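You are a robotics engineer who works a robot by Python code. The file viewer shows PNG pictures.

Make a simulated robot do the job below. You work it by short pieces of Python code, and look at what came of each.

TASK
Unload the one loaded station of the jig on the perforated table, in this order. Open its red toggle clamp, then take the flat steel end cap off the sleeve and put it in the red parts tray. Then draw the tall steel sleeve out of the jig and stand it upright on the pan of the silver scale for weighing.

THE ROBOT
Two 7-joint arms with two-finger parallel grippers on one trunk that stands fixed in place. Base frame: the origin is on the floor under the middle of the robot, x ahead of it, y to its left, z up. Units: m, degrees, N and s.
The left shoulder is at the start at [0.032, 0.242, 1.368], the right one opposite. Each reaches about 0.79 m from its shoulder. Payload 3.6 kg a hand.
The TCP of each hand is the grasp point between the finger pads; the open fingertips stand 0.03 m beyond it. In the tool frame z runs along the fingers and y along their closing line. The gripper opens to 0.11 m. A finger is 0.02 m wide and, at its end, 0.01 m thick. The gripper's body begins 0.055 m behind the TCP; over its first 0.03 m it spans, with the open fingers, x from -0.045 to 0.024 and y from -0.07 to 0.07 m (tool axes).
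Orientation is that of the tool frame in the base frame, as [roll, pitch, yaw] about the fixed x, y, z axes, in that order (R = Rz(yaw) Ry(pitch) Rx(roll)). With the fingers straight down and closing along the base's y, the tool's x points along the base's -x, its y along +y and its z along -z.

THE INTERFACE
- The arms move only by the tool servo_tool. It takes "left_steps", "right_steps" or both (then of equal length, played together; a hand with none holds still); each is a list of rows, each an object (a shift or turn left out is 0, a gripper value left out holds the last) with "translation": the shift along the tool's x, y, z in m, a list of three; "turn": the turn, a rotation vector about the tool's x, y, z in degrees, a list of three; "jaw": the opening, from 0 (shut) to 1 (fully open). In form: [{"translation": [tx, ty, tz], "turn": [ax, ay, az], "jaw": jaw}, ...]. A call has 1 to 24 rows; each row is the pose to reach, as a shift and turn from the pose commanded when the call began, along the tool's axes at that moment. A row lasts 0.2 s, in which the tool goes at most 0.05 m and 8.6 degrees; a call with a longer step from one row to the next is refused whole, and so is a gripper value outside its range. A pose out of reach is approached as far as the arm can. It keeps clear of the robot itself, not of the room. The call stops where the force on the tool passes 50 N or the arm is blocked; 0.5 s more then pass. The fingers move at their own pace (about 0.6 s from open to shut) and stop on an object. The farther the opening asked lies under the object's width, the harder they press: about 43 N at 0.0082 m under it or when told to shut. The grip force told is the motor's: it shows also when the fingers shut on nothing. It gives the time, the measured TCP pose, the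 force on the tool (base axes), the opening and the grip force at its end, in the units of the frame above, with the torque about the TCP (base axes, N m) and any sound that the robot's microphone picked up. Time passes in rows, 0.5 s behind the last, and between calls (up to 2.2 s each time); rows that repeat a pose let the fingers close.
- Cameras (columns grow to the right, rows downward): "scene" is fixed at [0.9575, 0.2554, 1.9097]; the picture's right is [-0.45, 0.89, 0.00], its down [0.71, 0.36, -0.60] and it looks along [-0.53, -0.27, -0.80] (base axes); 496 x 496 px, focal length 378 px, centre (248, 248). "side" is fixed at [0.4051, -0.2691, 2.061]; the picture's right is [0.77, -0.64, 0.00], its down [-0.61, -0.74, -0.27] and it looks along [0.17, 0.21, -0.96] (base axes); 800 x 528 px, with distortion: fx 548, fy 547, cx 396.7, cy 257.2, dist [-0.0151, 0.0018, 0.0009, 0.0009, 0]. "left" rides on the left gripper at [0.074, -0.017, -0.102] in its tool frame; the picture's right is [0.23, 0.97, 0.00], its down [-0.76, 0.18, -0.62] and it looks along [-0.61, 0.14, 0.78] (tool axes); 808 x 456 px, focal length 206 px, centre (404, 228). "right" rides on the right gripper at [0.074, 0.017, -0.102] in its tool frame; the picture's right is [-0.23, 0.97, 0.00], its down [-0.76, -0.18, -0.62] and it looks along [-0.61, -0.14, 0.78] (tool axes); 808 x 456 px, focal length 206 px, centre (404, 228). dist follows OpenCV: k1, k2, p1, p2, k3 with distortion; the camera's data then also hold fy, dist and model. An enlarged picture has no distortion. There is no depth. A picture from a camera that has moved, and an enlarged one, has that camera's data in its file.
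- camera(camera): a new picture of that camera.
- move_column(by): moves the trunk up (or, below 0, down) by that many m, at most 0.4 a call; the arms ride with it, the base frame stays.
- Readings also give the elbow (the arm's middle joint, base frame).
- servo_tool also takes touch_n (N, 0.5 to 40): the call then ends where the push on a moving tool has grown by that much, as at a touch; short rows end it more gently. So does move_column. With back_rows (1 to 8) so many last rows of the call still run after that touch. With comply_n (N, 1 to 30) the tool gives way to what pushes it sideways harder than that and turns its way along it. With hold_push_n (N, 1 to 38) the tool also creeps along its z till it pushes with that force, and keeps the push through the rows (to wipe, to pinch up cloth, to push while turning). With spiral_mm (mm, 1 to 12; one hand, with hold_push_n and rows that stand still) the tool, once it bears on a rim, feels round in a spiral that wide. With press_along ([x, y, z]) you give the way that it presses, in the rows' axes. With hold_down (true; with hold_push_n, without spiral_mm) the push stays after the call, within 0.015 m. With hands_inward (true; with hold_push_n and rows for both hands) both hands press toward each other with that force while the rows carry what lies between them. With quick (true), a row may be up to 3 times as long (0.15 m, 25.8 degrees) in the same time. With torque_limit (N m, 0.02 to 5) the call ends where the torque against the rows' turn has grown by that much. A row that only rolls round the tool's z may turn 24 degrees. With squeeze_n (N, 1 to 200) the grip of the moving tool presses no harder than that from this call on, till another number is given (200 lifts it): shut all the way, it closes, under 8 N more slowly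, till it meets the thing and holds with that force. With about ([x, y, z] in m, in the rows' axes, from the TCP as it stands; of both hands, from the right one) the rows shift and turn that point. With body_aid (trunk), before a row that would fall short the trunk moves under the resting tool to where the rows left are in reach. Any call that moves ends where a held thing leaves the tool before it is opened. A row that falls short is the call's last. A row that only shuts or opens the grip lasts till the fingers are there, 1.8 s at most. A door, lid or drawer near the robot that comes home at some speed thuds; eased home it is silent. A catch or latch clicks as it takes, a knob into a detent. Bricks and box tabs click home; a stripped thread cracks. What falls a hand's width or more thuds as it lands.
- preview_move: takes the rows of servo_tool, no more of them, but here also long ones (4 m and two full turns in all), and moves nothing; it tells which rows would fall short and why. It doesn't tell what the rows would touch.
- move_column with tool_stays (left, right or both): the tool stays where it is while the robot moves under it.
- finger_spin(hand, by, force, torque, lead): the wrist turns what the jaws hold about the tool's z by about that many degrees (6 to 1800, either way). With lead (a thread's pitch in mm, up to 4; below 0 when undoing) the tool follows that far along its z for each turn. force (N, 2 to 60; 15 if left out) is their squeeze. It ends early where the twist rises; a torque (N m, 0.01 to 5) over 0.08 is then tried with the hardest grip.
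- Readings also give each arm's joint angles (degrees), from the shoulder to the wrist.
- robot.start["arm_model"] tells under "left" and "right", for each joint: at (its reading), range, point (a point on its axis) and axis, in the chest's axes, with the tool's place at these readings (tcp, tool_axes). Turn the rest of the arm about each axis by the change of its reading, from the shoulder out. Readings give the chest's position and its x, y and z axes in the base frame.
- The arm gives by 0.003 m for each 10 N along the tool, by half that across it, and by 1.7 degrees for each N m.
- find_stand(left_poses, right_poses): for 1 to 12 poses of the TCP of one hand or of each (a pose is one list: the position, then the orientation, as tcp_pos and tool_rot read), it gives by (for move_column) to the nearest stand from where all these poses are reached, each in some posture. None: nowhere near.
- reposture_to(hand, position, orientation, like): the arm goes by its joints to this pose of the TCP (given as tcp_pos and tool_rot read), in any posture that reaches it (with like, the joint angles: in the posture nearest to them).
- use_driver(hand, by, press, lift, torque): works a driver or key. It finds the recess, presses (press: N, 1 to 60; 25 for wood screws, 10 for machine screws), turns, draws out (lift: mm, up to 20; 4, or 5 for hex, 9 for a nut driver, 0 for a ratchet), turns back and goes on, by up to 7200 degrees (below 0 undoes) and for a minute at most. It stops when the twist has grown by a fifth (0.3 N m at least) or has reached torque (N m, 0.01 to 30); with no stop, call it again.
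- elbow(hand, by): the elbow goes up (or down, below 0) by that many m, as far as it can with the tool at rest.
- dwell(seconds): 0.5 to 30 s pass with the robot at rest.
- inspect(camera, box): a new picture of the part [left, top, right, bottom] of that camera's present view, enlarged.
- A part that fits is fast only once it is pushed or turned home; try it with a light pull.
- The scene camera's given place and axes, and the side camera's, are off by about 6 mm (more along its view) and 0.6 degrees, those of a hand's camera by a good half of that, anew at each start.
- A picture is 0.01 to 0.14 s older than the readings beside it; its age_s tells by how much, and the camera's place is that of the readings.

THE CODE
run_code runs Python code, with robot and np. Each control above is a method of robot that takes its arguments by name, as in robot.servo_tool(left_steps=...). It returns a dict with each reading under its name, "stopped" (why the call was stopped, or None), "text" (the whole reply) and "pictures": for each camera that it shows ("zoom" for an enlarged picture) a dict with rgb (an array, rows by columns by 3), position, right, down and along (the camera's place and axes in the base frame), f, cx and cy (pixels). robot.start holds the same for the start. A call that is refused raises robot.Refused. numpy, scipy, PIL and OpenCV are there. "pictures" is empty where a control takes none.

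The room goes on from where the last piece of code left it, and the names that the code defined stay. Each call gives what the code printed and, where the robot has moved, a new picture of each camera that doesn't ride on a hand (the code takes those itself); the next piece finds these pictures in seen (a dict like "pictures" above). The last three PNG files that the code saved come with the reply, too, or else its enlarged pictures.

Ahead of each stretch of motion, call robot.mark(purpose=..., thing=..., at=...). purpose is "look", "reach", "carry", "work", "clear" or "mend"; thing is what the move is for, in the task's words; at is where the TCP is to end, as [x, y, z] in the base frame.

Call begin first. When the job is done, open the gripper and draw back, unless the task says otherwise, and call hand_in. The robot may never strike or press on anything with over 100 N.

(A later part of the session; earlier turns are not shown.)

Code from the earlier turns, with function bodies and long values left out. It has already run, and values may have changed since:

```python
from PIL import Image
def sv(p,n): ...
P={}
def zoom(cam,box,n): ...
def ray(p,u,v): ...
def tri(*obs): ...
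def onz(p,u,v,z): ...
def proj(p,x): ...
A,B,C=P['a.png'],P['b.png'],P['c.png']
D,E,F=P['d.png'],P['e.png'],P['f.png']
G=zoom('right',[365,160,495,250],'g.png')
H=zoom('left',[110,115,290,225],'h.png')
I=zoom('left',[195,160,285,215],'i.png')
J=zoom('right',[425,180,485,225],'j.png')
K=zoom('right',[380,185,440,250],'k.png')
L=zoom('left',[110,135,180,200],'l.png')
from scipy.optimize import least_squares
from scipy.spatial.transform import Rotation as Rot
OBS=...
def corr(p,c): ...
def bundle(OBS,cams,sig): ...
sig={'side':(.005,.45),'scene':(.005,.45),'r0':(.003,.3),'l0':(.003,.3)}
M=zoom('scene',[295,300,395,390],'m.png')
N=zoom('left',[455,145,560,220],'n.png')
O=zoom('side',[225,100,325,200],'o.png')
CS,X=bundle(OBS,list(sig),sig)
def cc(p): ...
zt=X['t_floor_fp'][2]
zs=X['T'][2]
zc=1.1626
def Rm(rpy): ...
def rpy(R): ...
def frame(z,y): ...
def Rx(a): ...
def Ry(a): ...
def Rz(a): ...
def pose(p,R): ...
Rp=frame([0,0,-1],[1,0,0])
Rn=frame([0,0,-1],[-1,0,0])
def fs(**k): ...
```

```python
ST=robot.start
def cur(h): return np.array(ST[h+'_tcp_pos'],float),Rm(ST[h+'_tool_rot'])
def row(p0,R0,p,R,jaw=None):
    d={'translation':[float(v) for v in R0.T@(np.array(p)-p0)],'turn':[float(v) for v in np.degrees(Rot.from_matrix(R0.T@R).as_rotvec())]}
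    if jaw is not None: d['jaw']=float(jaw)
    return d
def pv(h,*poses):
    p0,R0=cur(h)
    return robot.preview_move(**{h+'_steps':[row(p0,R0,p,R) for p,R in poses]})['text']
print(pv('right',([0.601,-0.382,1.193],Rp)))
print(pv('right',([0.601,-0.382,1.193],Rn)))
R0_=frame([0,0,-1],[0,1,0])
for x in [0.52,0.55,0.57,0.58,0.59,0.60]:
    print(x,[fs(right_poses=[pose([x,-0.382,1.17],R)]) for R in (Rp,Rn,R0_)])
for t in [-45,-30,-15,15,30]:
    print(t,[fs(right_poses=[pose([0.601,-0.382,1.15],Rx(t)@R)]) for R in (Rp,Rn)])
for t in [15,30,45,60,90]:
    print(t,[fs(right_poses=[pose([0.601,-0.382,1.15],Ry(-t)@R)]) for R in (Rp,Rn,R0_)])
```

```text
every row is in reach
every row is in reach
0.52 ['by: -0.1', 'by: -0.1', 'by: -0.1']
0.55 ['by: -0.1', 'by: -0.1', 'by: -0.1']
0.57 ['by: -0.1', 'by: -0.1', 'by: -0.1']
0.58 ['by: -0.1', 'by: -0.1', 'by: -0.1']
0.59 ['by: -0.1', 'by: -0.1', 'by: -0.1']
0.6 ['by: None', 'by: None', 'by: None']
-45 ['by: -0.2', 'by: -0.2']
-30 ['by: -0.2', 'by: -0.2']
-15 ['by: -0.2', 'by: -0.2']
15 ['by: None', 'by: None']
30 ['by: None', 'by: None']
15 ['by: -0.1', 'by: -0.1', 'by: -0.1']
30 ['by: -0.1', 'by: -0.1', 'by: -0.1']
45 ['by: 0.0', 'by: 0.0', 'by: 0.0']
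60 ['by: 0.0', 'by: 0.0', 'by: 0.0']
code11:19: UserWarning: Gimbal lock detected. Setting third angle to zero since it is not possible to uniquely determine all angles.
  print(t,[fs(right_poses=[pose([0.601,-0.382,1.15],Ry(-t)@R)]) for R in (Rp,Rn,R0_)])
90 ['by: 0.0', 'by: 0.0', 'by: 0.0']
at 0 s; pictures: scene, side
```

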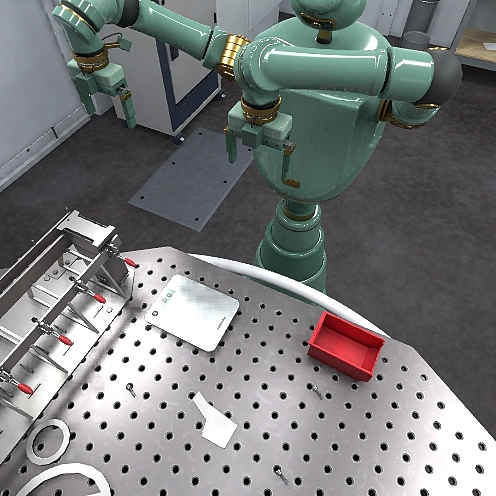

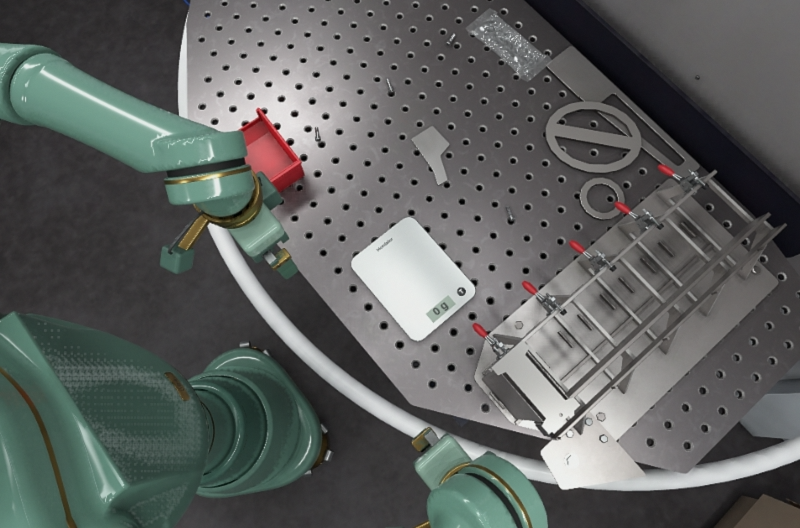

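```python
for z in [0.7,0.8,0.9,1.0,1.1,1.2,1.3]:
    out=[]
    for x in [0.56,0.58,0.60,0.62,0.64,0.66,0.70]:
        out.append(fs(right_poses=[pose([x,-0.242,z],R0_)])[4:])
    print(z,out)
for x in [0.60,0.61,0.62,0.63]:
    print(x,pv('right',([x,-0.382,1.193],Rp)))
for x in [0.60,0.61,0.62,0.63]:
    print(x,pv('right',([x,-0.382,1.193],Rn)))
print(pv('right',([0.526,0.28,1.0],Rx(45)@Rp)))
print(pv('right',([0.526,0.28,1.0],Rx(60)@Rp)))
print(pv('left',([0.601,-0.325,1.17],Rx(-60)@Rp)))
print(pv('left',([0.601,-0.325,1.17],Rx(-85)@Rp)))
```

```text
0.7 ['-0.3', '-0.4', '-0.4', '-0.4', '-0.4', '-0.4', '-0.4']
0.8 ['-0.3', '-0.3', '-0.4', '-0.4', '-0.4', '-0.4', '-0.4']
0.9 ['-0.3', '-0.3', '-0.3', '-0.4', '-0.4', '-0.4', '-0.4']
1.0 ['-0.2', '-0.3', '-0.4', '-0.4', '-0.4', '-0.4', 'None']
1.1 ['-0.2', '-0.2', '-0.2', '-0.2', '-0.3', 'None', 'None']
1.2 ['0.0', '0.0', '0.0', 'None', 'None', 'None', 'None']
1.3 ['0.0', '0.0', 'None', 'None', 'None', 'None', 'None']
0.6 every row is in reach
0.61 every row is in reach
0.62 every row is in reach
0.63 right hand would fall short: row 1 (row 1: the arm is stretched; short by 0.014 m and 4.0 degrees; no clear posture reaches the last pose from here; it does with the tool turned by [0.0, -30.0, 0.0] degrees about the base axes; with body_aid the robot looks for a place from which the rows are in reach)
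0.6 every row is in reach
0.61 every row is in reach
0.62 every row is in reach
0.63 right hand would fall short: row 1 (row 1: the arm is stretched; short by 0.015 m and 4.0 degrees; no clear posture reaches the last pose from here; it does with the tool turned by [0.0, -30.0, 0.0] degrees about the base axes; with body_aid the robot looks for a place from which the rows are in reach)
right hand would fall short: row 1 (row 1: joint 2 at its end (1 is at the shoulder); short by 0.108 m and 13.0 degrees; no clear posture reaches the last pose from here; with body_aid the robot looks for a place from which the rows are in reach)
right hand would fall short: row 1 (row 1: joint 2 at its end (1 is at the shoulder); short by 0.106 m and 14.0 degrees; the last pose is in reach with the trunk moved by -0.15 m; with body_aid the robot looks for a place from which the rows are in reach)
left hand would fall short: row 1 (row 1: joint 7 at its end (1 is at the shoulder); short by 0.215 m and 50.0 degrees; no clear posture reaches the last pose from here; with body_aid the robot looks for a place from which the rows are in reach)
left hand would fall short: row 1 (row 1: joint 7 at its end (1 is at the shoulder); short by 0.16 m and 41.0 degrees; no clear posture reaches the last pose from here; with body_aid the robot looks for a place from which the rows are in reach)
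at 0 s; pictures: scene, side
```

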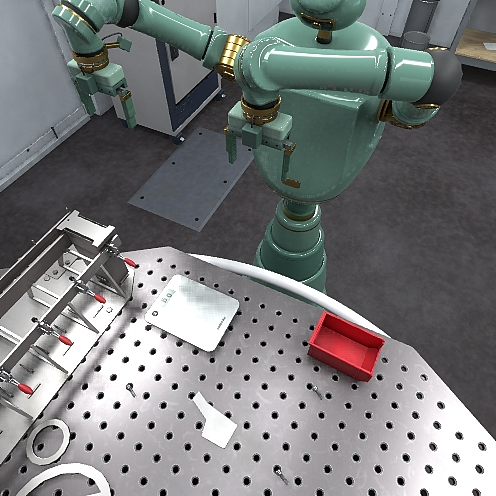

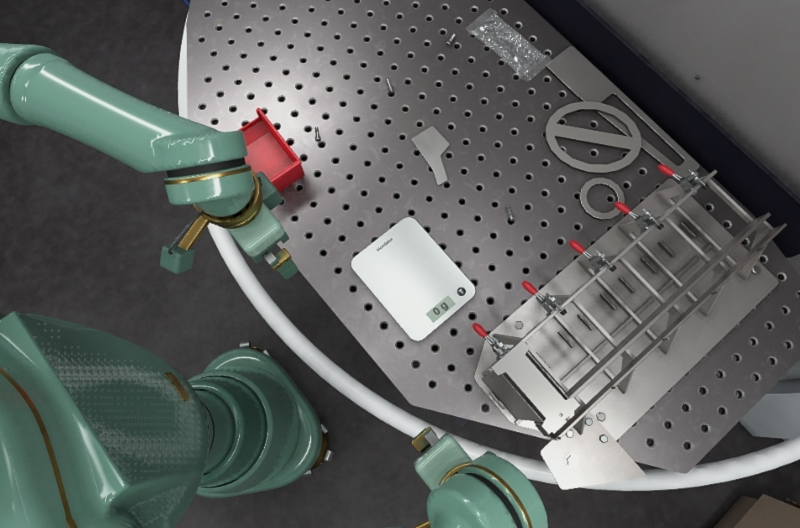

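```python
Q=zoom('scene',[55,270,115,330],'q.png');Q['cam']='scene'
S_=zoom('side',[510,270,590,330],'s.png');S_['cam']='side'
U=zoom('right',[440,222,490,256],'u.png');U['cam']='r0'
```

```text
at 0 s; pictures: q.png, s.png, u.png
```

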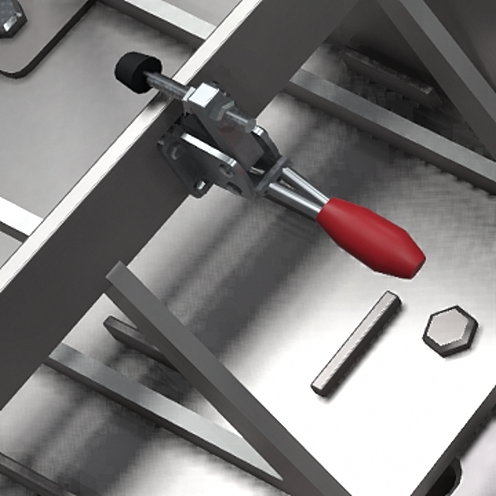

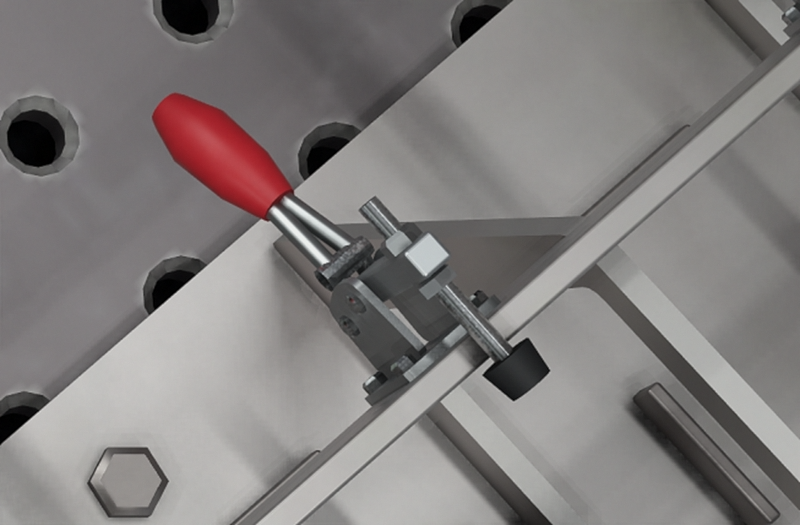

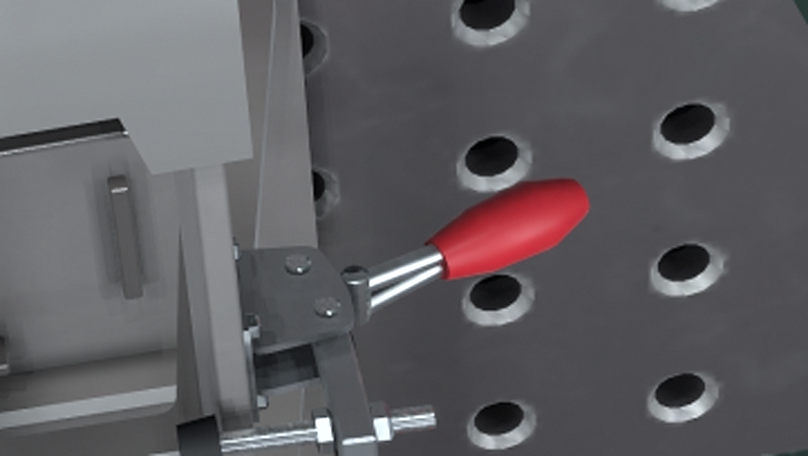

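```python
def T(*o): return tri(*[(cc(p),u,v) for p,u,v in o])
print('black',T((Q,137,72),(S_,517,370)))
print('block2',T((Q,205,95),(S_,426,255)))
print('tail',T((Q,252,127),(S_,369,203),(U,434,418)))
print('tip2',T((Q,419,268),(S_,163,103),(U,584,194)))
print('pin1',T((S_,350,324),(U,298,264)),'pin2',T((S_,355,300),(U,328,306)))
print('cross',T((S_,345,262),(U,356,295),(Q,273,177)))
print('gusset top',T((B,133,330),(I,367,310)))
print('gusset bottom',T((A,334,186),(I,757,113)))
print('flange bottom',T((B,258,48),(I,129,112)),T((B,112,206),(I,224,372)))
print('rail bottom',T((B,303,151),(I,291,14)),'rail top',T((B,272,84),(I,184,73)))
print('crossbar',T((C,117,270),(D,599,249)))
for x in [0.6073]:
  for p,uv in [(J,(640,183)),(J,(512,237)),(J,(577,209)),(J,(445,264))]:
    o,d=ray(cc(p),*uv);print(o+d*(x-o[0])/d[0])
```

```text
black (array([ 0.7267, -0.3282,  1.142 ]), array([0.0003, 0.0003]))
block2 (array([ 0.7263, -0.3003,  1.1493]), array([0.0004, 0.0004]))
tail (array([ 0.7269, -0.286 ,  1.1434]), array([0.0009, 0.0005, 0.0004]))
tip2 (array([ 0.7264, -0.2451,  1.0926]), array([0.0003, 0.0005, 0.0003]))
pin1 (array([ 0.7207, -0.3028,  1.1043]), array([0.0001, 0.0001])) pin2 (array([ 0.7208, -0.2995,  1.1169]), array([0.0002, 0.0002]))
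cross (array([ 0.7267, -0.2928,  1.1093]), array([0.0004, 0.0004, 0.0005]))
gusset top (array([ 0.6487, -0.319 ,  1.1024]), array([0.0003, 0.0003]))
gusset bottom (array([ 0.6537, -0.2844,  0.9532]), array([0.0025, 0.0025]))
flange bottom (array([ 0.568 , -0.3167,  1.1531]), array([0.0005, 0.0005])) (array([ 0.6359, -0.3178,  1.1527]), array([0.0003, 0.0003]))
rail bottom (array([ 0.5674, -0.318 ,  1.0987]), array([0.0004, 0.0004])) rail top (array([ 0.5676, -0.3183,  1.1338]), array([0.0004, 0.0004]))
crossbar (array([ 0.6497, -0.4337,  1.1026]), array([0.0008, 0.0008]))
[ 0.6073 -0.2451  1.0917]
[ 0.6073 -0.2762  1.1034]
[ 0.6073 -0.2604  1.0973]
[ 0.6073 -0.2921  1.109 ]
at 0 s; pictures: none, as the robot has not moved
```

```python
def Rclamp(a,fam):
    # a: handle angle below level; hand points +x
    h=np.array([0,np.cos(np.radians(a)),-np.sin(np.radians(a))]);z=np.array([1.,0,0])
    x=-h if fam=='n' else h
    return np.c_[x,np.cross(z,x),z]
PIV=np.array([0.592,-0.3020,1.1125])
def pclamp(a,r=0.044): return PIV+r*np.array([0,np.cos(np.radians(a)),-np.sin(np.radians(a))])
for fam,Rv in [('n',Rn),('p',Rp)]:
    Rc=Rx(-45)@Rv
    seq=[(pclamp(20)+[-0.07,0,0],Rclamp(20,fam)),(pclamp(20),Rclamp(20,fam)),(pclamp(55),Rclamp(55,fam)),(pclamp(90),Rclamp(90,fam)),(pclamp(90)+[-0.07,0,0],Rclamp(90,fam)),
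     ([0.56,-0.26,1.2],Rz(40)@Rc),([0.601,-0.28,1.21],Rc),([0.601,-0.312,1.178],Rc),([0.59,-0.31,1.23],Rc)]
    print(fam,pv('right',*seq))
    print(fam,pv('right',*seq,([0.52,-0.2,1.25],Rz(70)@Rc),([0.46,-0.08,1.22],Rz(140)@Rc),([0.46,-0.08,1.22],Rz(180)@Rc)))
for phi in [30,45,60,75,90]:
    Rl=Rz(phi-90)@Rp
    print(phi,pv('left',([0.48,0.0,1.3],Rl),([0.48,-0.02,1.23],Rl),([0.526,0.3,1.15],Rp),([0.526,0.305,0.985],Rp)))
```

```text
n every row is in reach
n right hand would fall short: row 11 (row 11: the arm would meet the other arm; short by 0.123 m and 262.0 degrees; another posture of the arm reaches the last pose; with body_aid the robot looks for a place from which the rows are in reach)
p every row is in reach
p every row is in reach
30 left hand would fall short: row 1, 2, 3, 4 (row 1: joint 7 at its end (1 is at the shoulder); short by 0.101 m and 127.0 degrees; another posture of the arm reaches the last pose; with body_aid the robot looks for a place from which the rows are in reach)
45 left hand would fall short: row 1, 2, 3, 4 (row 1: joint 7 at its end (1 is at the shoulder); short by 0.099 m and 112.0 degrees; another posture of the arm reaches the last pose; with body_aid the robot looks for a place from which the rows are in reach)
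60 left hand would fall short: row 1, 2, 3, 4 (row 1: joint 7 at its end (1 is at the shoulder); short by 0.096 m and 97.0 degrees; another posture of the arm reaches the last pose; with body_aid the robot looks for a place from which the rows are in reach)
75 left hand would fall short: row 1, 2, 3, 4 (row 1: joint 7 at its end (1 is at the shoulder); short by 0.093 m and 82.0 degrees; another posture of the arm reaches the last pose; with body_aid the robot looks for a place from which the rows are in reach)
90 left hand would fall short: row 1, 2, 3, 4 (row 1: joint 7 at its end (1 is at the shoulder); short by 0.089 m and 66.0 degrees; another posture of the arm reaches the last pose; with body_aid the robot looks for a place from which the rows are in reach)
at 0 s; pictures: scene, side
```

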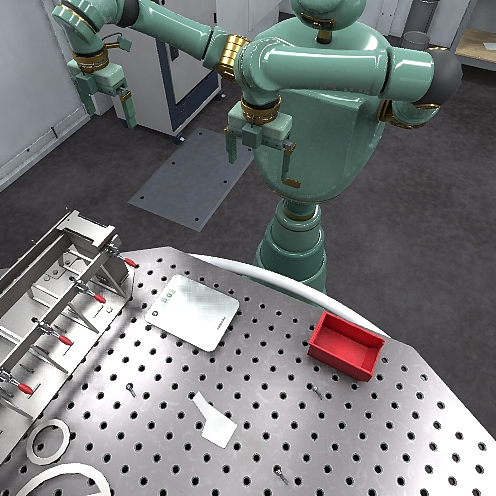

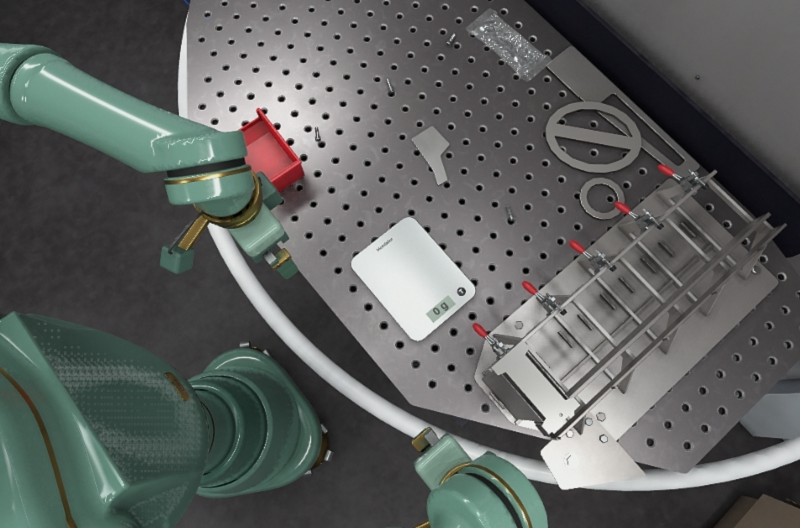

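```python
import warnings; warnings.filterwarnings('ignore')
from scipy.interpolate import PchipInterpolator
from scipy.spatial.transform import Slerp, RotationSpline
CMD={h:[np.array(ST[h+'_tcp_pos'],float),Rm(ST[h+'_tool_rot']),1.0] for h in ('left','right')}
def cur(h): return CMD[h][0],CMD[h][1]
def dense(h,wps,vmax=0.04,wmax=7.5):
    p0,R0,j0=CMD[h]
    ps=[p0];Rs=[R0];js=[j0]
    for w in wps:
        ps.append(np.array(w[0],float));Rs.append(w[1] if w[1] is not None else Rs[-1]);js.append(w[2] if len(w)>2 and w[2] is not None else js[-1])
    t=[0]
    for i in range(1,len(ps)):
        a=np.degrees(Rot.from_matrix(Rs[i-1].T@Rs[i]).magnitude())
        t.append(t[-1]+max(np.linalg.norm(ps[i]-ps[i-1])/vmax,a/wmax,0.3))
    t=np.array(t)
    fp=PchipInterpolator(t,np.array(ps));fj=PchipInterpolator(t,js);fr=Slerp(t,Rot.from_matrix(np.array(Rs)))
    u=np.linspace(0,t[-1],600);pp=fp(u);rr=fr(u)
    ds=np.maximum(np.maximum(np.linalg.norm(np.diff(pp,axis=0),axis=1)/vmax,np.degrees((rr[:-1].inv()*rr[1:]).magnitude())/wmax),1e-6)
    s=np.r_[0,np.cumsum(ds)]
    def f(q):
        uu=np.clip(np.interp(q*s[-1],s,u),0,t[-1]);return fp(uu),fr(uu).as_matrix(),float(np.clip(fj(uu),0,1))
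    return f,s[-1]
def ease(n):
    w=np.ones(n)
    if n>=4: w[0]=0.6;w[-1]=0.45;w[-2]=0.85
    return np.cumsum(w)/w.sum()
def plan(vmax=0.04,wmax=7.5,**wp):
    fs_={h:dense(h,w,vmax,wmax) for h,w in wp.items()}
    L=max(v[1] for v in fs_.values());n=int(np.ceil(L+1.1)) if L>2 else int(np.ceil(L))
    return {h:[v[0](q) for q in ease(n)] for h,v in fs_.items()}
def rows(h,lst): return [row(CMD[h][0],CMD[h][1],p,R,j) for p,R,j in lst]
def prev(pl):
    n=len(next(iter(pl.values())));idx=np.unique(np.linspace(0,n-1,min(n,24)).round().astype(int))
    return n,robot.preview_move(**{h+'_steps':rows(h,[l[i] for i in idx]) for h,l in pl.items()})['text']
LAST={}
def show(r,hs):
    print('t',r['clock'],'stopped',r['stopped'])
    for h in hs:
        pm=np.array(r[h+'_tcp_pos']);Rme=Rm(r[h+'_tool_rot'])
        print(h,pm,'err',(pm-CMD[h][0]).round(4),np.degrees(Rot.from_matrix(Rme@CMD[h][1].T).as_rotvec()).round(1),'F',r[h+'_wrist_force'],'M',r[h+'_wrist_torque'],'w',r[h+'_grip_width'],'g',r[h+'_grasp_force'])
        print('   q',r[h+'_joint angles'],'elbow',r[h+'_elbow'])
    print('chest',r.get('chest position'))
    for l in r['text'].split('\n'):
        if any(k in l.lower() for k in ('sound','heard','short','touch','click','thud')): print('  >>',l)
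def run(pl,**kw):
    global LAST
    n=len(next(iter(pl.values())));k=int(np.ceil(n/24));sz=int(np.ceil(n/k))
    for i in range(0,n,sz):
        r=robot.servo_tool(**{h+'_steps':rows(h,l[i:i+sz]) for h,l in pl.items()},**kw);LAST=r
        for h,l in pl.items():
            p,R,j=l[i:i+sz][-1];j=CMD[h][2] if j is None else j
            CMD[h]=[np.array(p),R,j]
        show(r,list(pl))
        if r['stopped']:
            for h in pl: CMD[h][0]=np.array(r[h+'_tcp_pos']);CMD[h][1]=Rm(r[h+'_tool_rot'])
            break
    return r
def snap(c,n,tag=None):
    p=robot.camera(camera=c)['pictures'][c];sv(p,n);P[n]=p;return p
BETA=15
def hdir(a): return np.array([0,np.cos(np.radians(a)),-np.sin(np.radians(a))])
def clamp_pose(a,piv,r=0.044,back=0.015):
    h=hdir(a);b=np.radians(BETA);z=np.cos(b)*np.array([1.,0,0])+np.sin(b)*h;x=-np.sin(b)*np.array([1.,0,0])+np.cos(b)*h
    return piv+r*h-back*z,np.c_[x,np.cross(z,x),z]
PIV=np.array([0.6073,-0.3020,1.1125])
pp,RR=clamp_pose(20,PIV,back=0.065)
pl=plan(right=[(clamp_pose(20,PIV,back=0.12)[0]+[0,0,0.04],Rot.from_matrix(RR).as_matrix()@Rot.from_rotvec(0.2*Rot.from_matrix(RR.T@CMD['right'][1]).as_rotvec()).as_matrix(),0.4),(pp,RR,0.32)])
print(pp,rpy(RR),prev(pl))
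Rc=Rx(-52)@Rp
seq=[(pp,RR),clamp_pose(20,PIV),clamp_pose(55,PIV),clamp_pose(90,PIV),clamp_pose(90,PIV,back=0.08),
 ([0.56,-0.25,1.2],Rz(40)@Rc),([0.601,-0.275,1.205],Rc),([0.601,-0.311,1.174],Rc),([0.59,-0.31,1.23],Rc)]
print(pv('right',*seq,([0.52,-0.2,1.25],Rz(70)@Rc),([0.44,-0.08,1.17],Rz(140)@Rc),([0.5,-0.25,1.25],Rz(60)@Rx(-20)@Rp),([0.601,-0.382,1.22],Rx(-10)@Rp),([0.601,-0.382,1.15],Rx(-10)@Rp),([0.5,-0.36,1.2],Rx(-10)@Rp),([0.6,-0.08,1.165],Rz(90)@Rx(-10)@Rp)))
for phi in [30,50,70]:
    Rl0=Rx(-18)@Rn
    Rl=Rz(phi-90)@Rl0
    print(phi,pv('left',([0.49,0.0,1.28],Rl),([0.48,-0.02,1.19],Rl),([0.526,0.3,1.15],Rl0),([0.526,0.31,0.985],Rl0)))
```

```text
[ 0.5445 -0.2765  1.1032] [ 95.3815  19.291  105.9153] (15, 'every row is in reach')
every row is in reach
30 every row is in reach
50 every row is in reach
70 every row is in reach
at 0 s; pictures: scene, side
```

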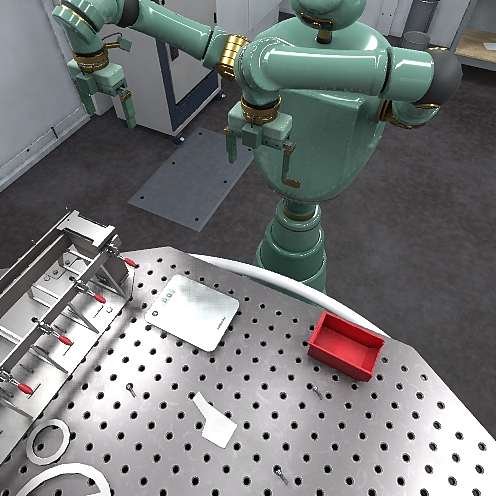

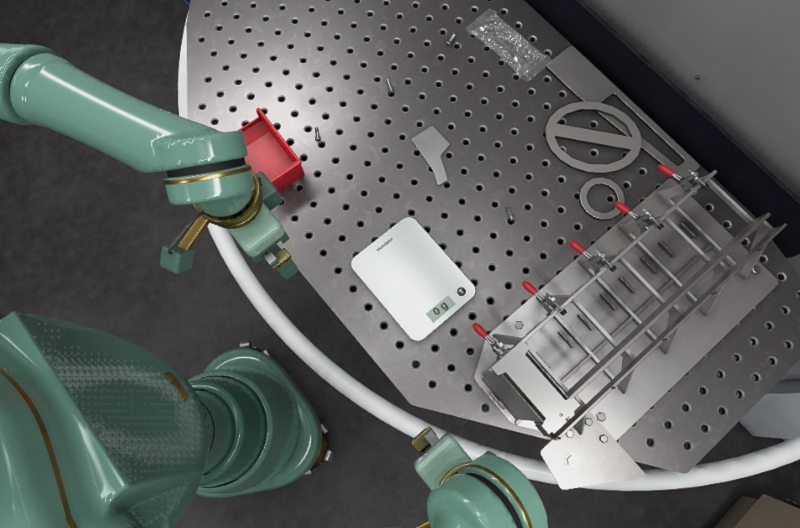

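```python
robot.mark(purpose='reach',thing='red toggle clamp',at=[float(v) for v in clamp_pose(20,PIV)[0]])
r=run(pl)
R1=snap('right','r1.png');R1['cam']='r1'
print(proj(R1,X['tip']),proj(R1,X['redbase']),proj(R1,X['pin1']),proj(R1,X['pin2']))
```

```text
t 3.8 stopped None
right [ 0.5432 -0.2769  1.1041] err [-0.0013 -0.0004  0.0009] [-0.1  0.1 -0.1] F [0.4, 0.6, -0.2] M [0.02, -0.01, 0.03] w 0.0349 g 0.1
   q [20.2, 51.2, -42.5, 103.1, -37.7, -25.9, 173.6] elbow [0.1206, -0.474, 1.1775]
chest [0.0126, 0.0003, 1.3712]
[398.9942 156.9087] [406.6471 194.6724] [405.1278 225.4358] [419.1846 224.4512]
at 4 s; pictures: scene, side, r1.png
```

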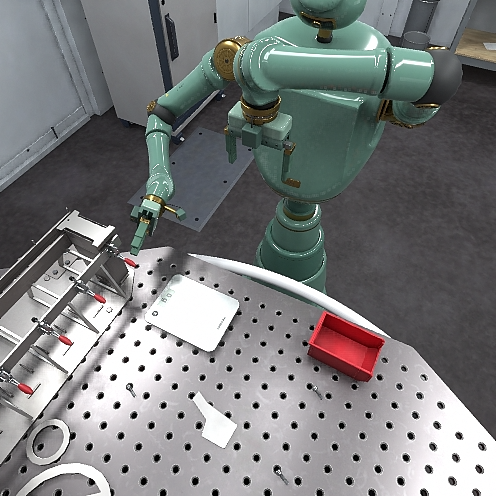

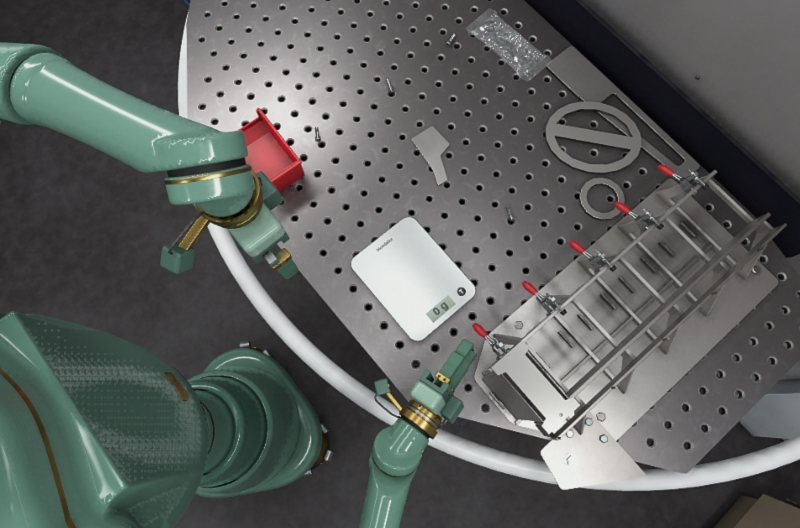

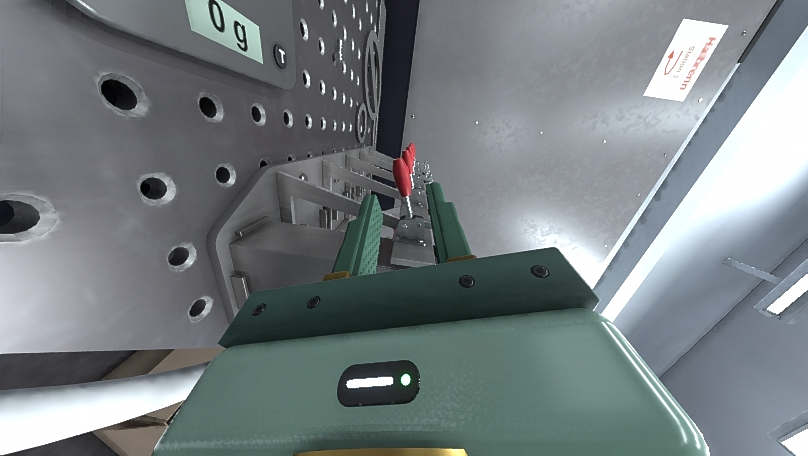

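```python
Z1=zoom('right',[340,140,480,270],'z1.png');Z1['cam']='r1'
for k in ['tip','redbase','pin1','pin2','block']: print(k,proj(Z1,X[k]))
seq=[clamp_pose(a,PIV) for a in (20,30,40,55,70,90,100)]
print(pv('right',*seq))
AM=robot.start['arm_model']
def fk(h,q,r=None):
    r=r or LAST;m=AM[h];Tm=np.eye(4);pts=[]
    for i in range(7):
        a=np.array(m['axis'][i]);a=a/np.linalg.norm(a);p=np.array(m['point'][i]);Rr=Rot.from_rotvec(a*np.radians(q[i]-m['at'][i])).as_matrix()
        pts.append(Tm[:3,:3]@p+Tm[:3,3])
        Ti=np.eye(4);Ti[:3,:3]=Rr;Ti[:3,3]=p-Rr@p;Tm=Tm@Ti
    Cx=np.array(r['chest axes']).T;c=np.array(r['chest position'])
    return c+Cx@(Tm[:3,:3]@np.array(m['tcp'])+Tm[:3,3]),Cx@Tm[:3,:3]@np.array(m['tool_axes']).T,[c+Cx@p for p in pts]
print(fk('right',LAST['right_joint angles'])[0])
def ik(h,p,R,q0):
    rg=np.array(AM[h]['range'])
    def f(q):
        pp,RR,_=fk(h,q);return np.r_[(pp-p)*1000,np.degrees(Rot.from_matrix(RR@R.T).as_rotvec())*3,(q-q0)*0.02]
    s=least_squares(f,np.clip(q0,rg[:,0]+.01,rg[:,1]-.01),bounds=(rg[:,0],rg[:,1]));return s.x,np.linalg.norm(s.fun[:6])
q=np.array(LAST['right_joint angles'])
for p,R in seq: q,e=ik('right',p,R,q);print(q.round(0),round(e,2))
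```

```text
tip [365.4432  59.3627]
redbase [392.2842 191.8107]
pin1 [386.9555 299.7067]
pin2 [436.2566 296.2533]
block [548.9745 305.1251]
every row is in reach
[ 0.5434 -0.2759  1.105 ]
[ 29.  44. -46.  92. -39. -21. 171.] 0.0
[ 33.  47. -52.  92. -34. -25. 164.] 0.01
[ 36.  48. -58.  92. -30. -29. 156.] 0.01
[ 41.  50. -66.  92. -24. -35. 143.] 0.01
[ 46.  51. -72.  93. -19. -41. 131.] 0.01
[ 50.  51. -78.  93. -14. -48. 115.] 0.01
[ 52.  51. -81.  93. -12. -52. 108.] 0.0
at 4 s; pictures: scene, side, z1.png
```

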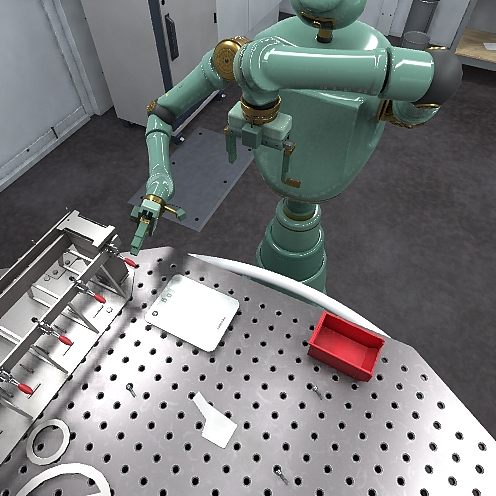

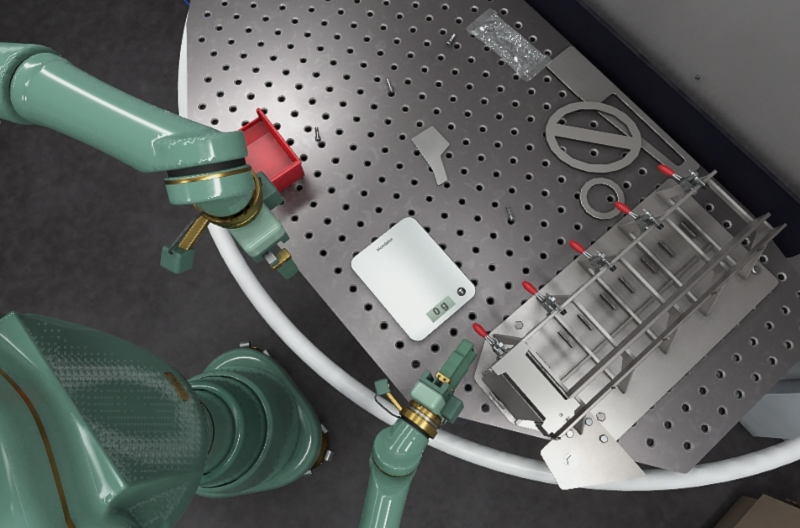

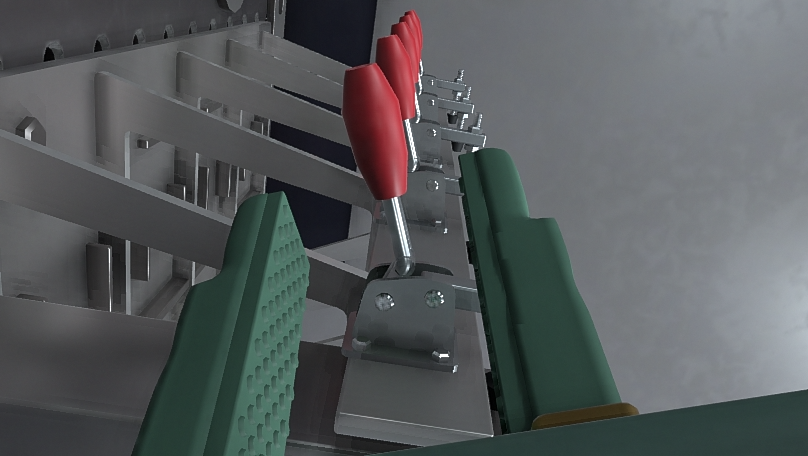

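```python
p,R=clamp_pose(20,PIV)
pl=plan(vmax=0.02,right=[(p,R,0.26)])
pl['right']+= [(p,R,0.11)]
r=run(pl)
if not r['stopped']:
    robot.mark(purpose='work',thing='red toggle clamp',at=[float(v) for v in clamp_pose(85,PIV)[0]])
    r=run({'right':[(*clamp_pose(a,PIV),0.11) for a in (22,26,30,35,40,45)]},touch_n=35)
Z2=zoom('right',[340,140,480,270],'z2.png')
zoom('scene',[85,225,145,285],'b2.png')
zoom('side',[462,312,542,372],'a2.png');
```

```text
t 5.5 stopped None
right [ 0.5923 -0.2633  1.0977] err [-0.0005  0.001  -0.0011] [-0.   0.  -0.1] F [-0.4, 0.1, -0.6] M [-0.02, -0.03, -0.02] w 0.0121 g 0.0
   q [25.0, 41.6, -39.0, 92.4, -30.4, -18.5, 157.6] elbow [0.1472, -0.4353, 1.1532]
chest [0.0122, 0.0001, 1.3685]
t 7.7 stopped None
right [ 0.592  -0.2742  1.0847] err [-0.0008 -0.0006  0.0006] [-0.   0.2  0. ] F [-0.4, -0.6, -0.9] M [0.0, -0.03, -0.05] w 0.0257 g 0.1
   q [32.8, 47.1, -52.0, 93.2, -22.2, -28.4, 140.1] elbow [0.1642, -0.4574, 1.1826]
chest [0.0123, 0.0001, 1.3683]
at 8 s; pictures: scene, side, z2.png, b2.png, a2.png
```

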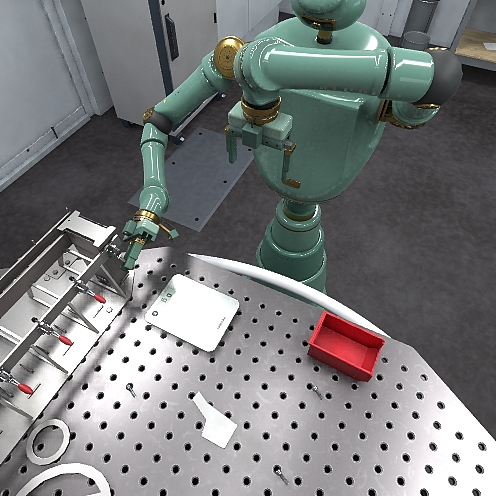

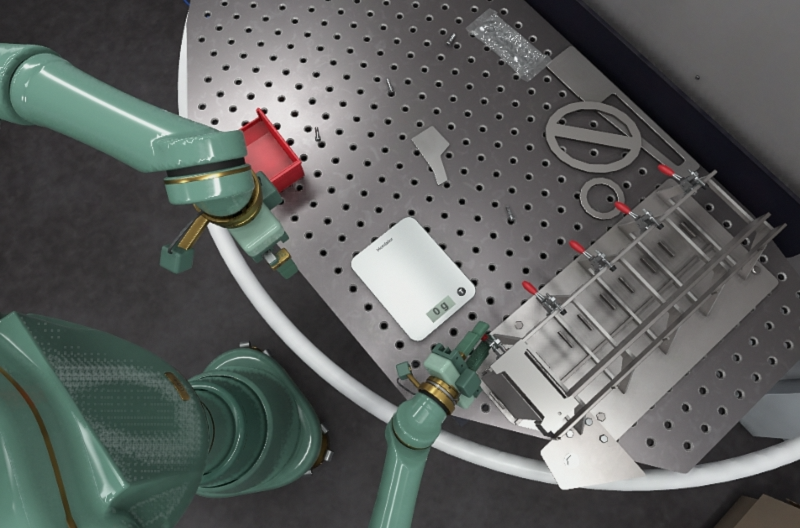

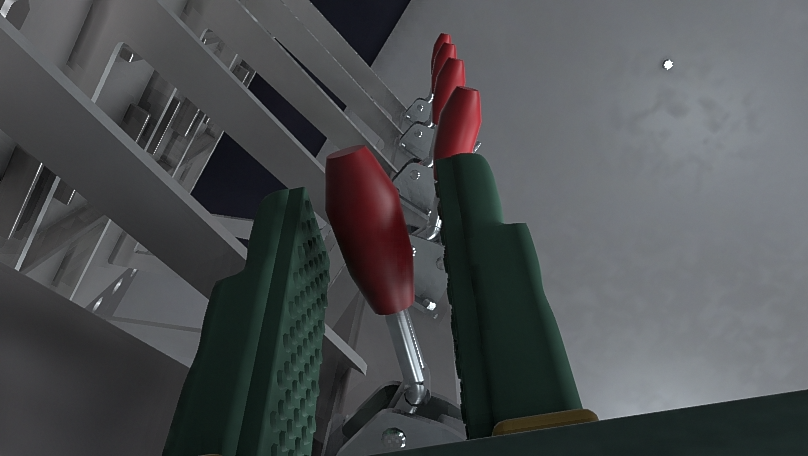

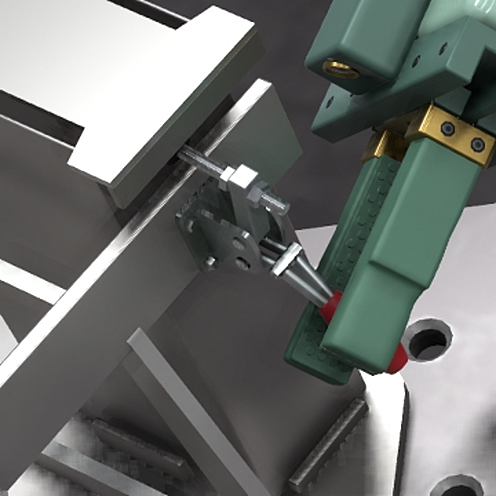

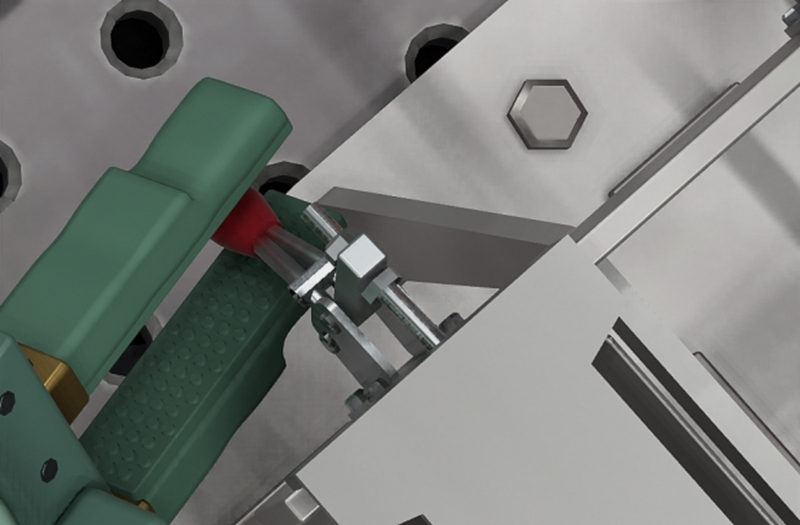

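```python
print(LAST['text'])
C2=zoom('scene',[45,200,135,290],'c2.png');C2['cam']='scene'
D2=zoom('side',[470,340,580,450],'d2.png');D2['cam']='side'
H2=zoom('left',[110,115,290,225],'h2.png');H2['cam']='l0'
```

```text
clock: 7.7
left_tcp_pos: [0.4127, 0.0092, 1.399]
left_tool_rot: [-180.0, 0.0, -179.9]
left_wrist_force: [-0.5, -0.6, -0.1]
left_wrist_torque: [-0.03, 0.01, 0.02]
left_grip_width: 0.1097
left_grasp_force: 0.1
left_joint angles: [131.9, 9.4, -104.0, 80.3, -86.6, 111.5, -149.8]
left_elbow: [0.2725, 0.2671, 1.5616]
right_tcp_pos: [0.592, -0.2742, 1.0847]
right_tool_rot: [104.8, 43.0, 111.0]
right_wrist_force: [-0.4, -0.6, -0.9]
right_wrist_torque: [0.0, -0.03, -0.05]
right_grip_width: 0.0257
right_grasp_force: 0.1
right_joint angles: [32.8, 47.1, -52.0, 93.2, -22.2, -28.4, 140.1]
right_elbow: [0.1642, -0.4574, 1.1826]
right joints allow a turn about the tool's z of: [160.0, -360.0]
trunk travel left (down, up): [-0.482, 0.281]
chest position: [0.0123, 0.0001, 1.3683]
chest axes: [[0.9994, -0.0002, -0.0343], [0.0002, 1.0, 0.0], [0.0343, 0.0, 0.9994]]
at 8 s; pictures: c2.png, d2.png, h2.png
```

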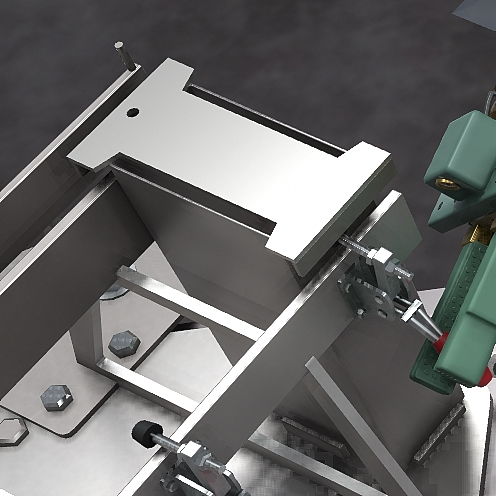

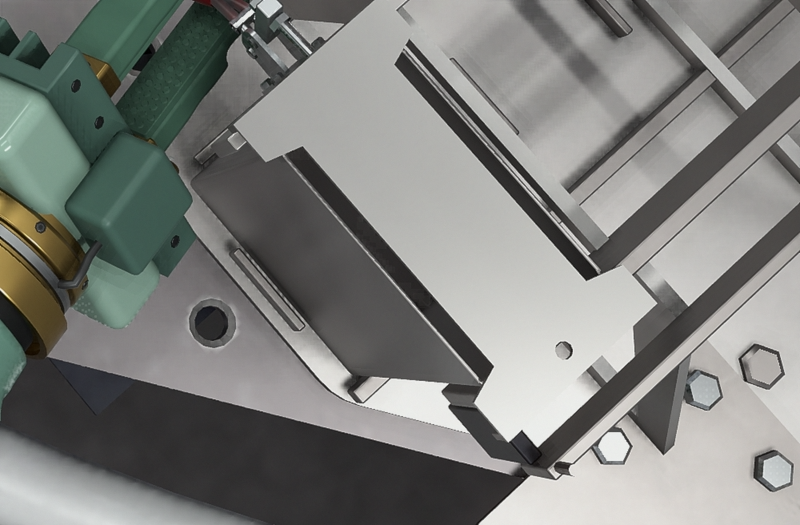

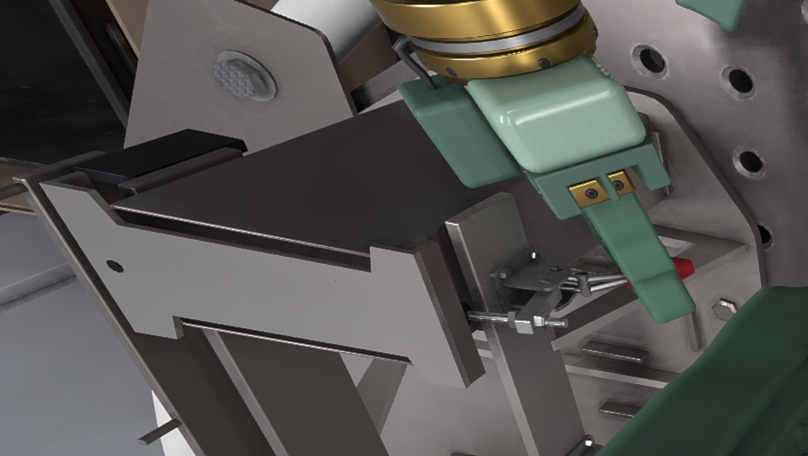

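```python
def onx(p,u,v,x):
    o,d=ray(p,u,v);return o+d*(x-o[0])/d[0]
def ony(p,u,v,y):
    o,d=ray(p,u,v);return o+d*(y-o[1])/d[1]
a1=[onx(Z1,*uv,0.6073) for uv in [(361,68),(391,196),(405,270)]]
a2=[onx(Z2,*uv,0.6073) for uv in [(347,152),(392,311),(416,394)]]
print(np.array(a1),np.array(a2))
print('pins',onx(Z1,385,301,0.600),onx(Z1,435,298,0.600),onx(Z2,394,438,0.600))
for a in (a1,a2):
    d=a[0]-a[2];print(np.degrees(np.arctan2(-d[2],d[1])),np.linalg.norm(d))
A_=np.array(a1)[:,1:];B_=np.array(a2)[:,1:]
def f(v):
    c,s=np.cos(v[2]),np.sin(v[2]);R=np.array([[c,s],[-s,c]]);return ((A_-v[:2])@R.T+v[:2]-B_).ravel()
s=least_squares(f,[-0.3,1.11,0.4]);print(s.x[:2],np.degrees(s.x[2]),s.fun)
print('block',T((P['a2.png']|{'cam':'side'},362,255),(P['b2.png']|{'cam':'scene'},243,176)),'hole',T((D2,564,350),(C2,132,112),(H2,115,266)))
```

```text
[[ 0.6073 -0.2472  1.0914]
 [ 0.6073 -0.2771  1.1028]
 [ 0.6073 -0.2966  1.1092]] [[ 0.6073 -0.2597  1.0681]
 [ 0.6073 -0.282   1.0922]
 [ 0.6073 -0.2953  1.1068]]
pins [ 0.6    -0.3032  1.1051] [ 0.6    -0.3003  1.1179] [ 0.6    -0.3029  1.1065]
19.808252604391452 0.052564502121456996
47.300907365720484 0.052574381338974165
[-0.3011  1.1061] 27.387452677903593 [-0.0003  0.0001  0.0007 -0.0001 -0.0004  0.    ]
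block (array([ 0.6073, -0.2929,  1.1489]), array([0.0002, 0.0002])) hole (array([ 0.6015, -0.4378,  1.1662]), array([0.0002, 0.0002, 0.0002]))
at 8 s; pictures: none, as the robot has not moved
```

```python
def crop(p,b,k=4): 
    im=Image.fromarray(p['rgb']).crop(b);return np.array(im.resize((im.width*k,im.height*k),Image.BICUBIC))
Image.fromarray(np.vstack([np.hstack([crop(D,(170,110,290,230)),crop(D2,(170,110,290,230))]),np.hstack([crop(D,(320,330,440,450)),crop(D2,(320,330,440,450))])])).save('cmp.png')
I2=zoom('left',[195,160,255,200],'i2.png');I2['cam']='l0'
im=I2['rgb'].astype(float);Image.fromarray((255*(im/255)**0.6).astype(np.uint8)).save('i2.png')
B3=zoom('scene',[92,230,122,260],'b3.png')
im=B3['rgb'].astype(float);Image.fromarray((255*(im/255)**0.6).astype(np.uint8)).save('b3.png')
```

```text
at 8 s; pictures: cmp.png, i2.png, b3.png
```

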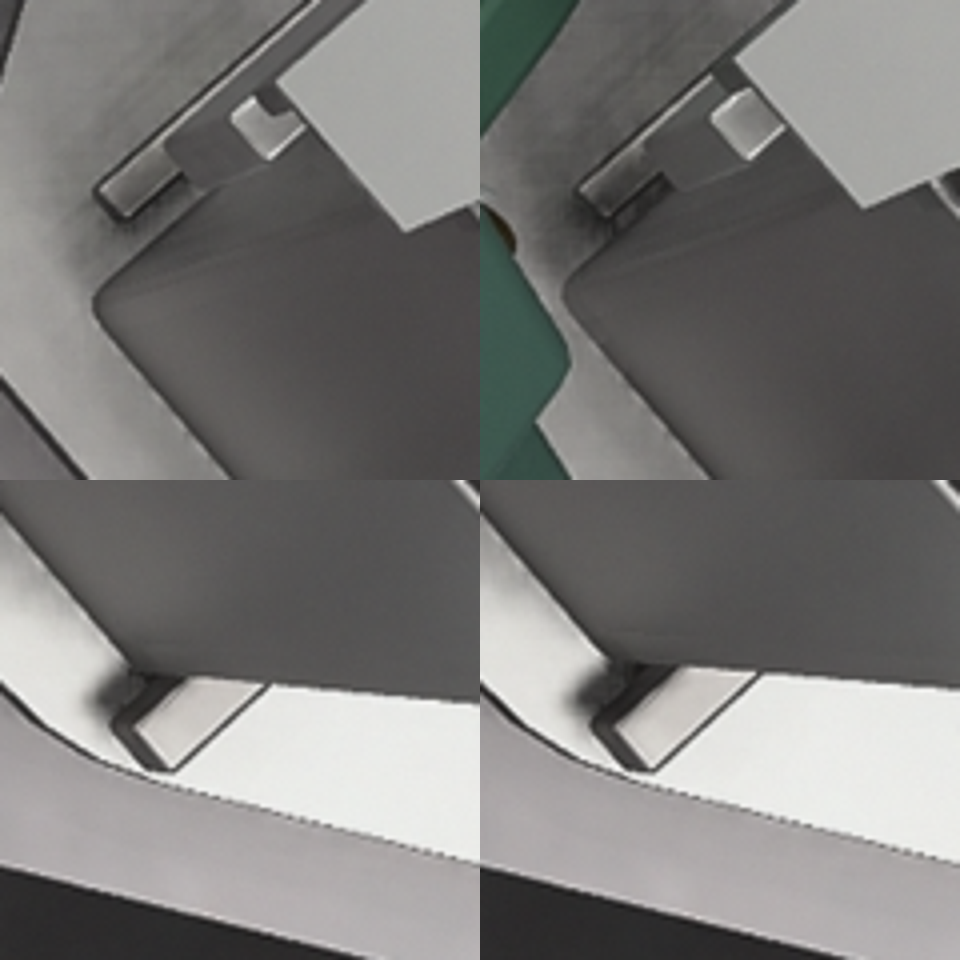

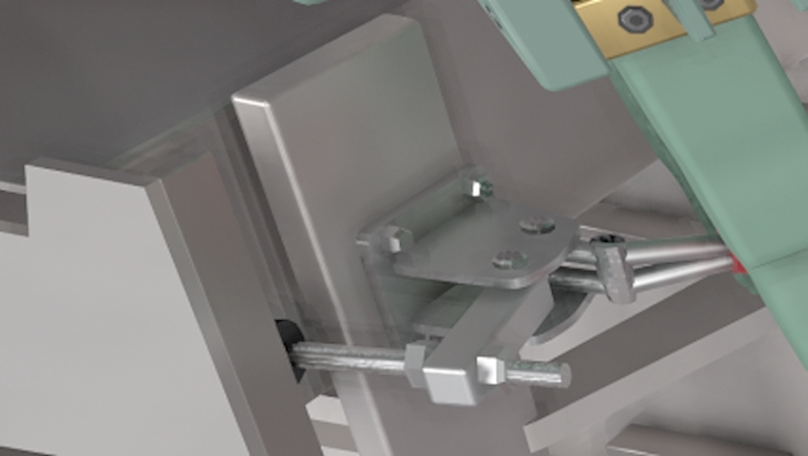

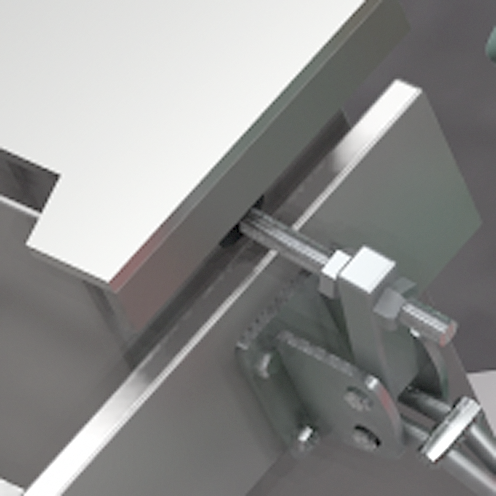

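```python
PIN=np.array([0.6073,-0.3028,1.1058])
def cp2(a,back=0.015):
    c=PIN+Rx(-(a-20))@np.array([0,0.0415,-0.0088])
    R=clamp_pose(a,PIV)[1];return c-back*R[:,2],R
print(cp2(47.4)[0],CMD['right'][0])
r=run({'right':[(*cp2(a),0.09) for a in (47.5,49,52,56,60,64,68,72)]},touch_n=14)
Z3=zoom('right',[340,140,480,270],'z3.png')
C3=zoom('scene',[45,200,135,290],'c3.png');C3['cam']='scene'
H3=zoom('left',[110,115,290,225],'h3.png');H3['cam']='l0'
```

```text
[ 0.5928 -0.2726  1.0817] [ 0.5928 -0.2736  1.0841]
t 10.0 stopped None
right [ 0.5917 -0.2821  1.0761] err [-0.0011  0.0033  0.0047] [ 0.2 -0.3  0.2] F [-1.7, 5.7, 8.2] M [0.18, -0.12, 0.07] w 0.0118 g 6.7
   q [39.5, 48.8, -62.3, 93.6, -16.2, -39.6, 120.2] elbow [0.1797, -0.4612, 1.1986]
chest [0.012, 0.0009, 1.369]
at 10 s; pictures: scene, side, z3.png, c3.png, h3.png
```

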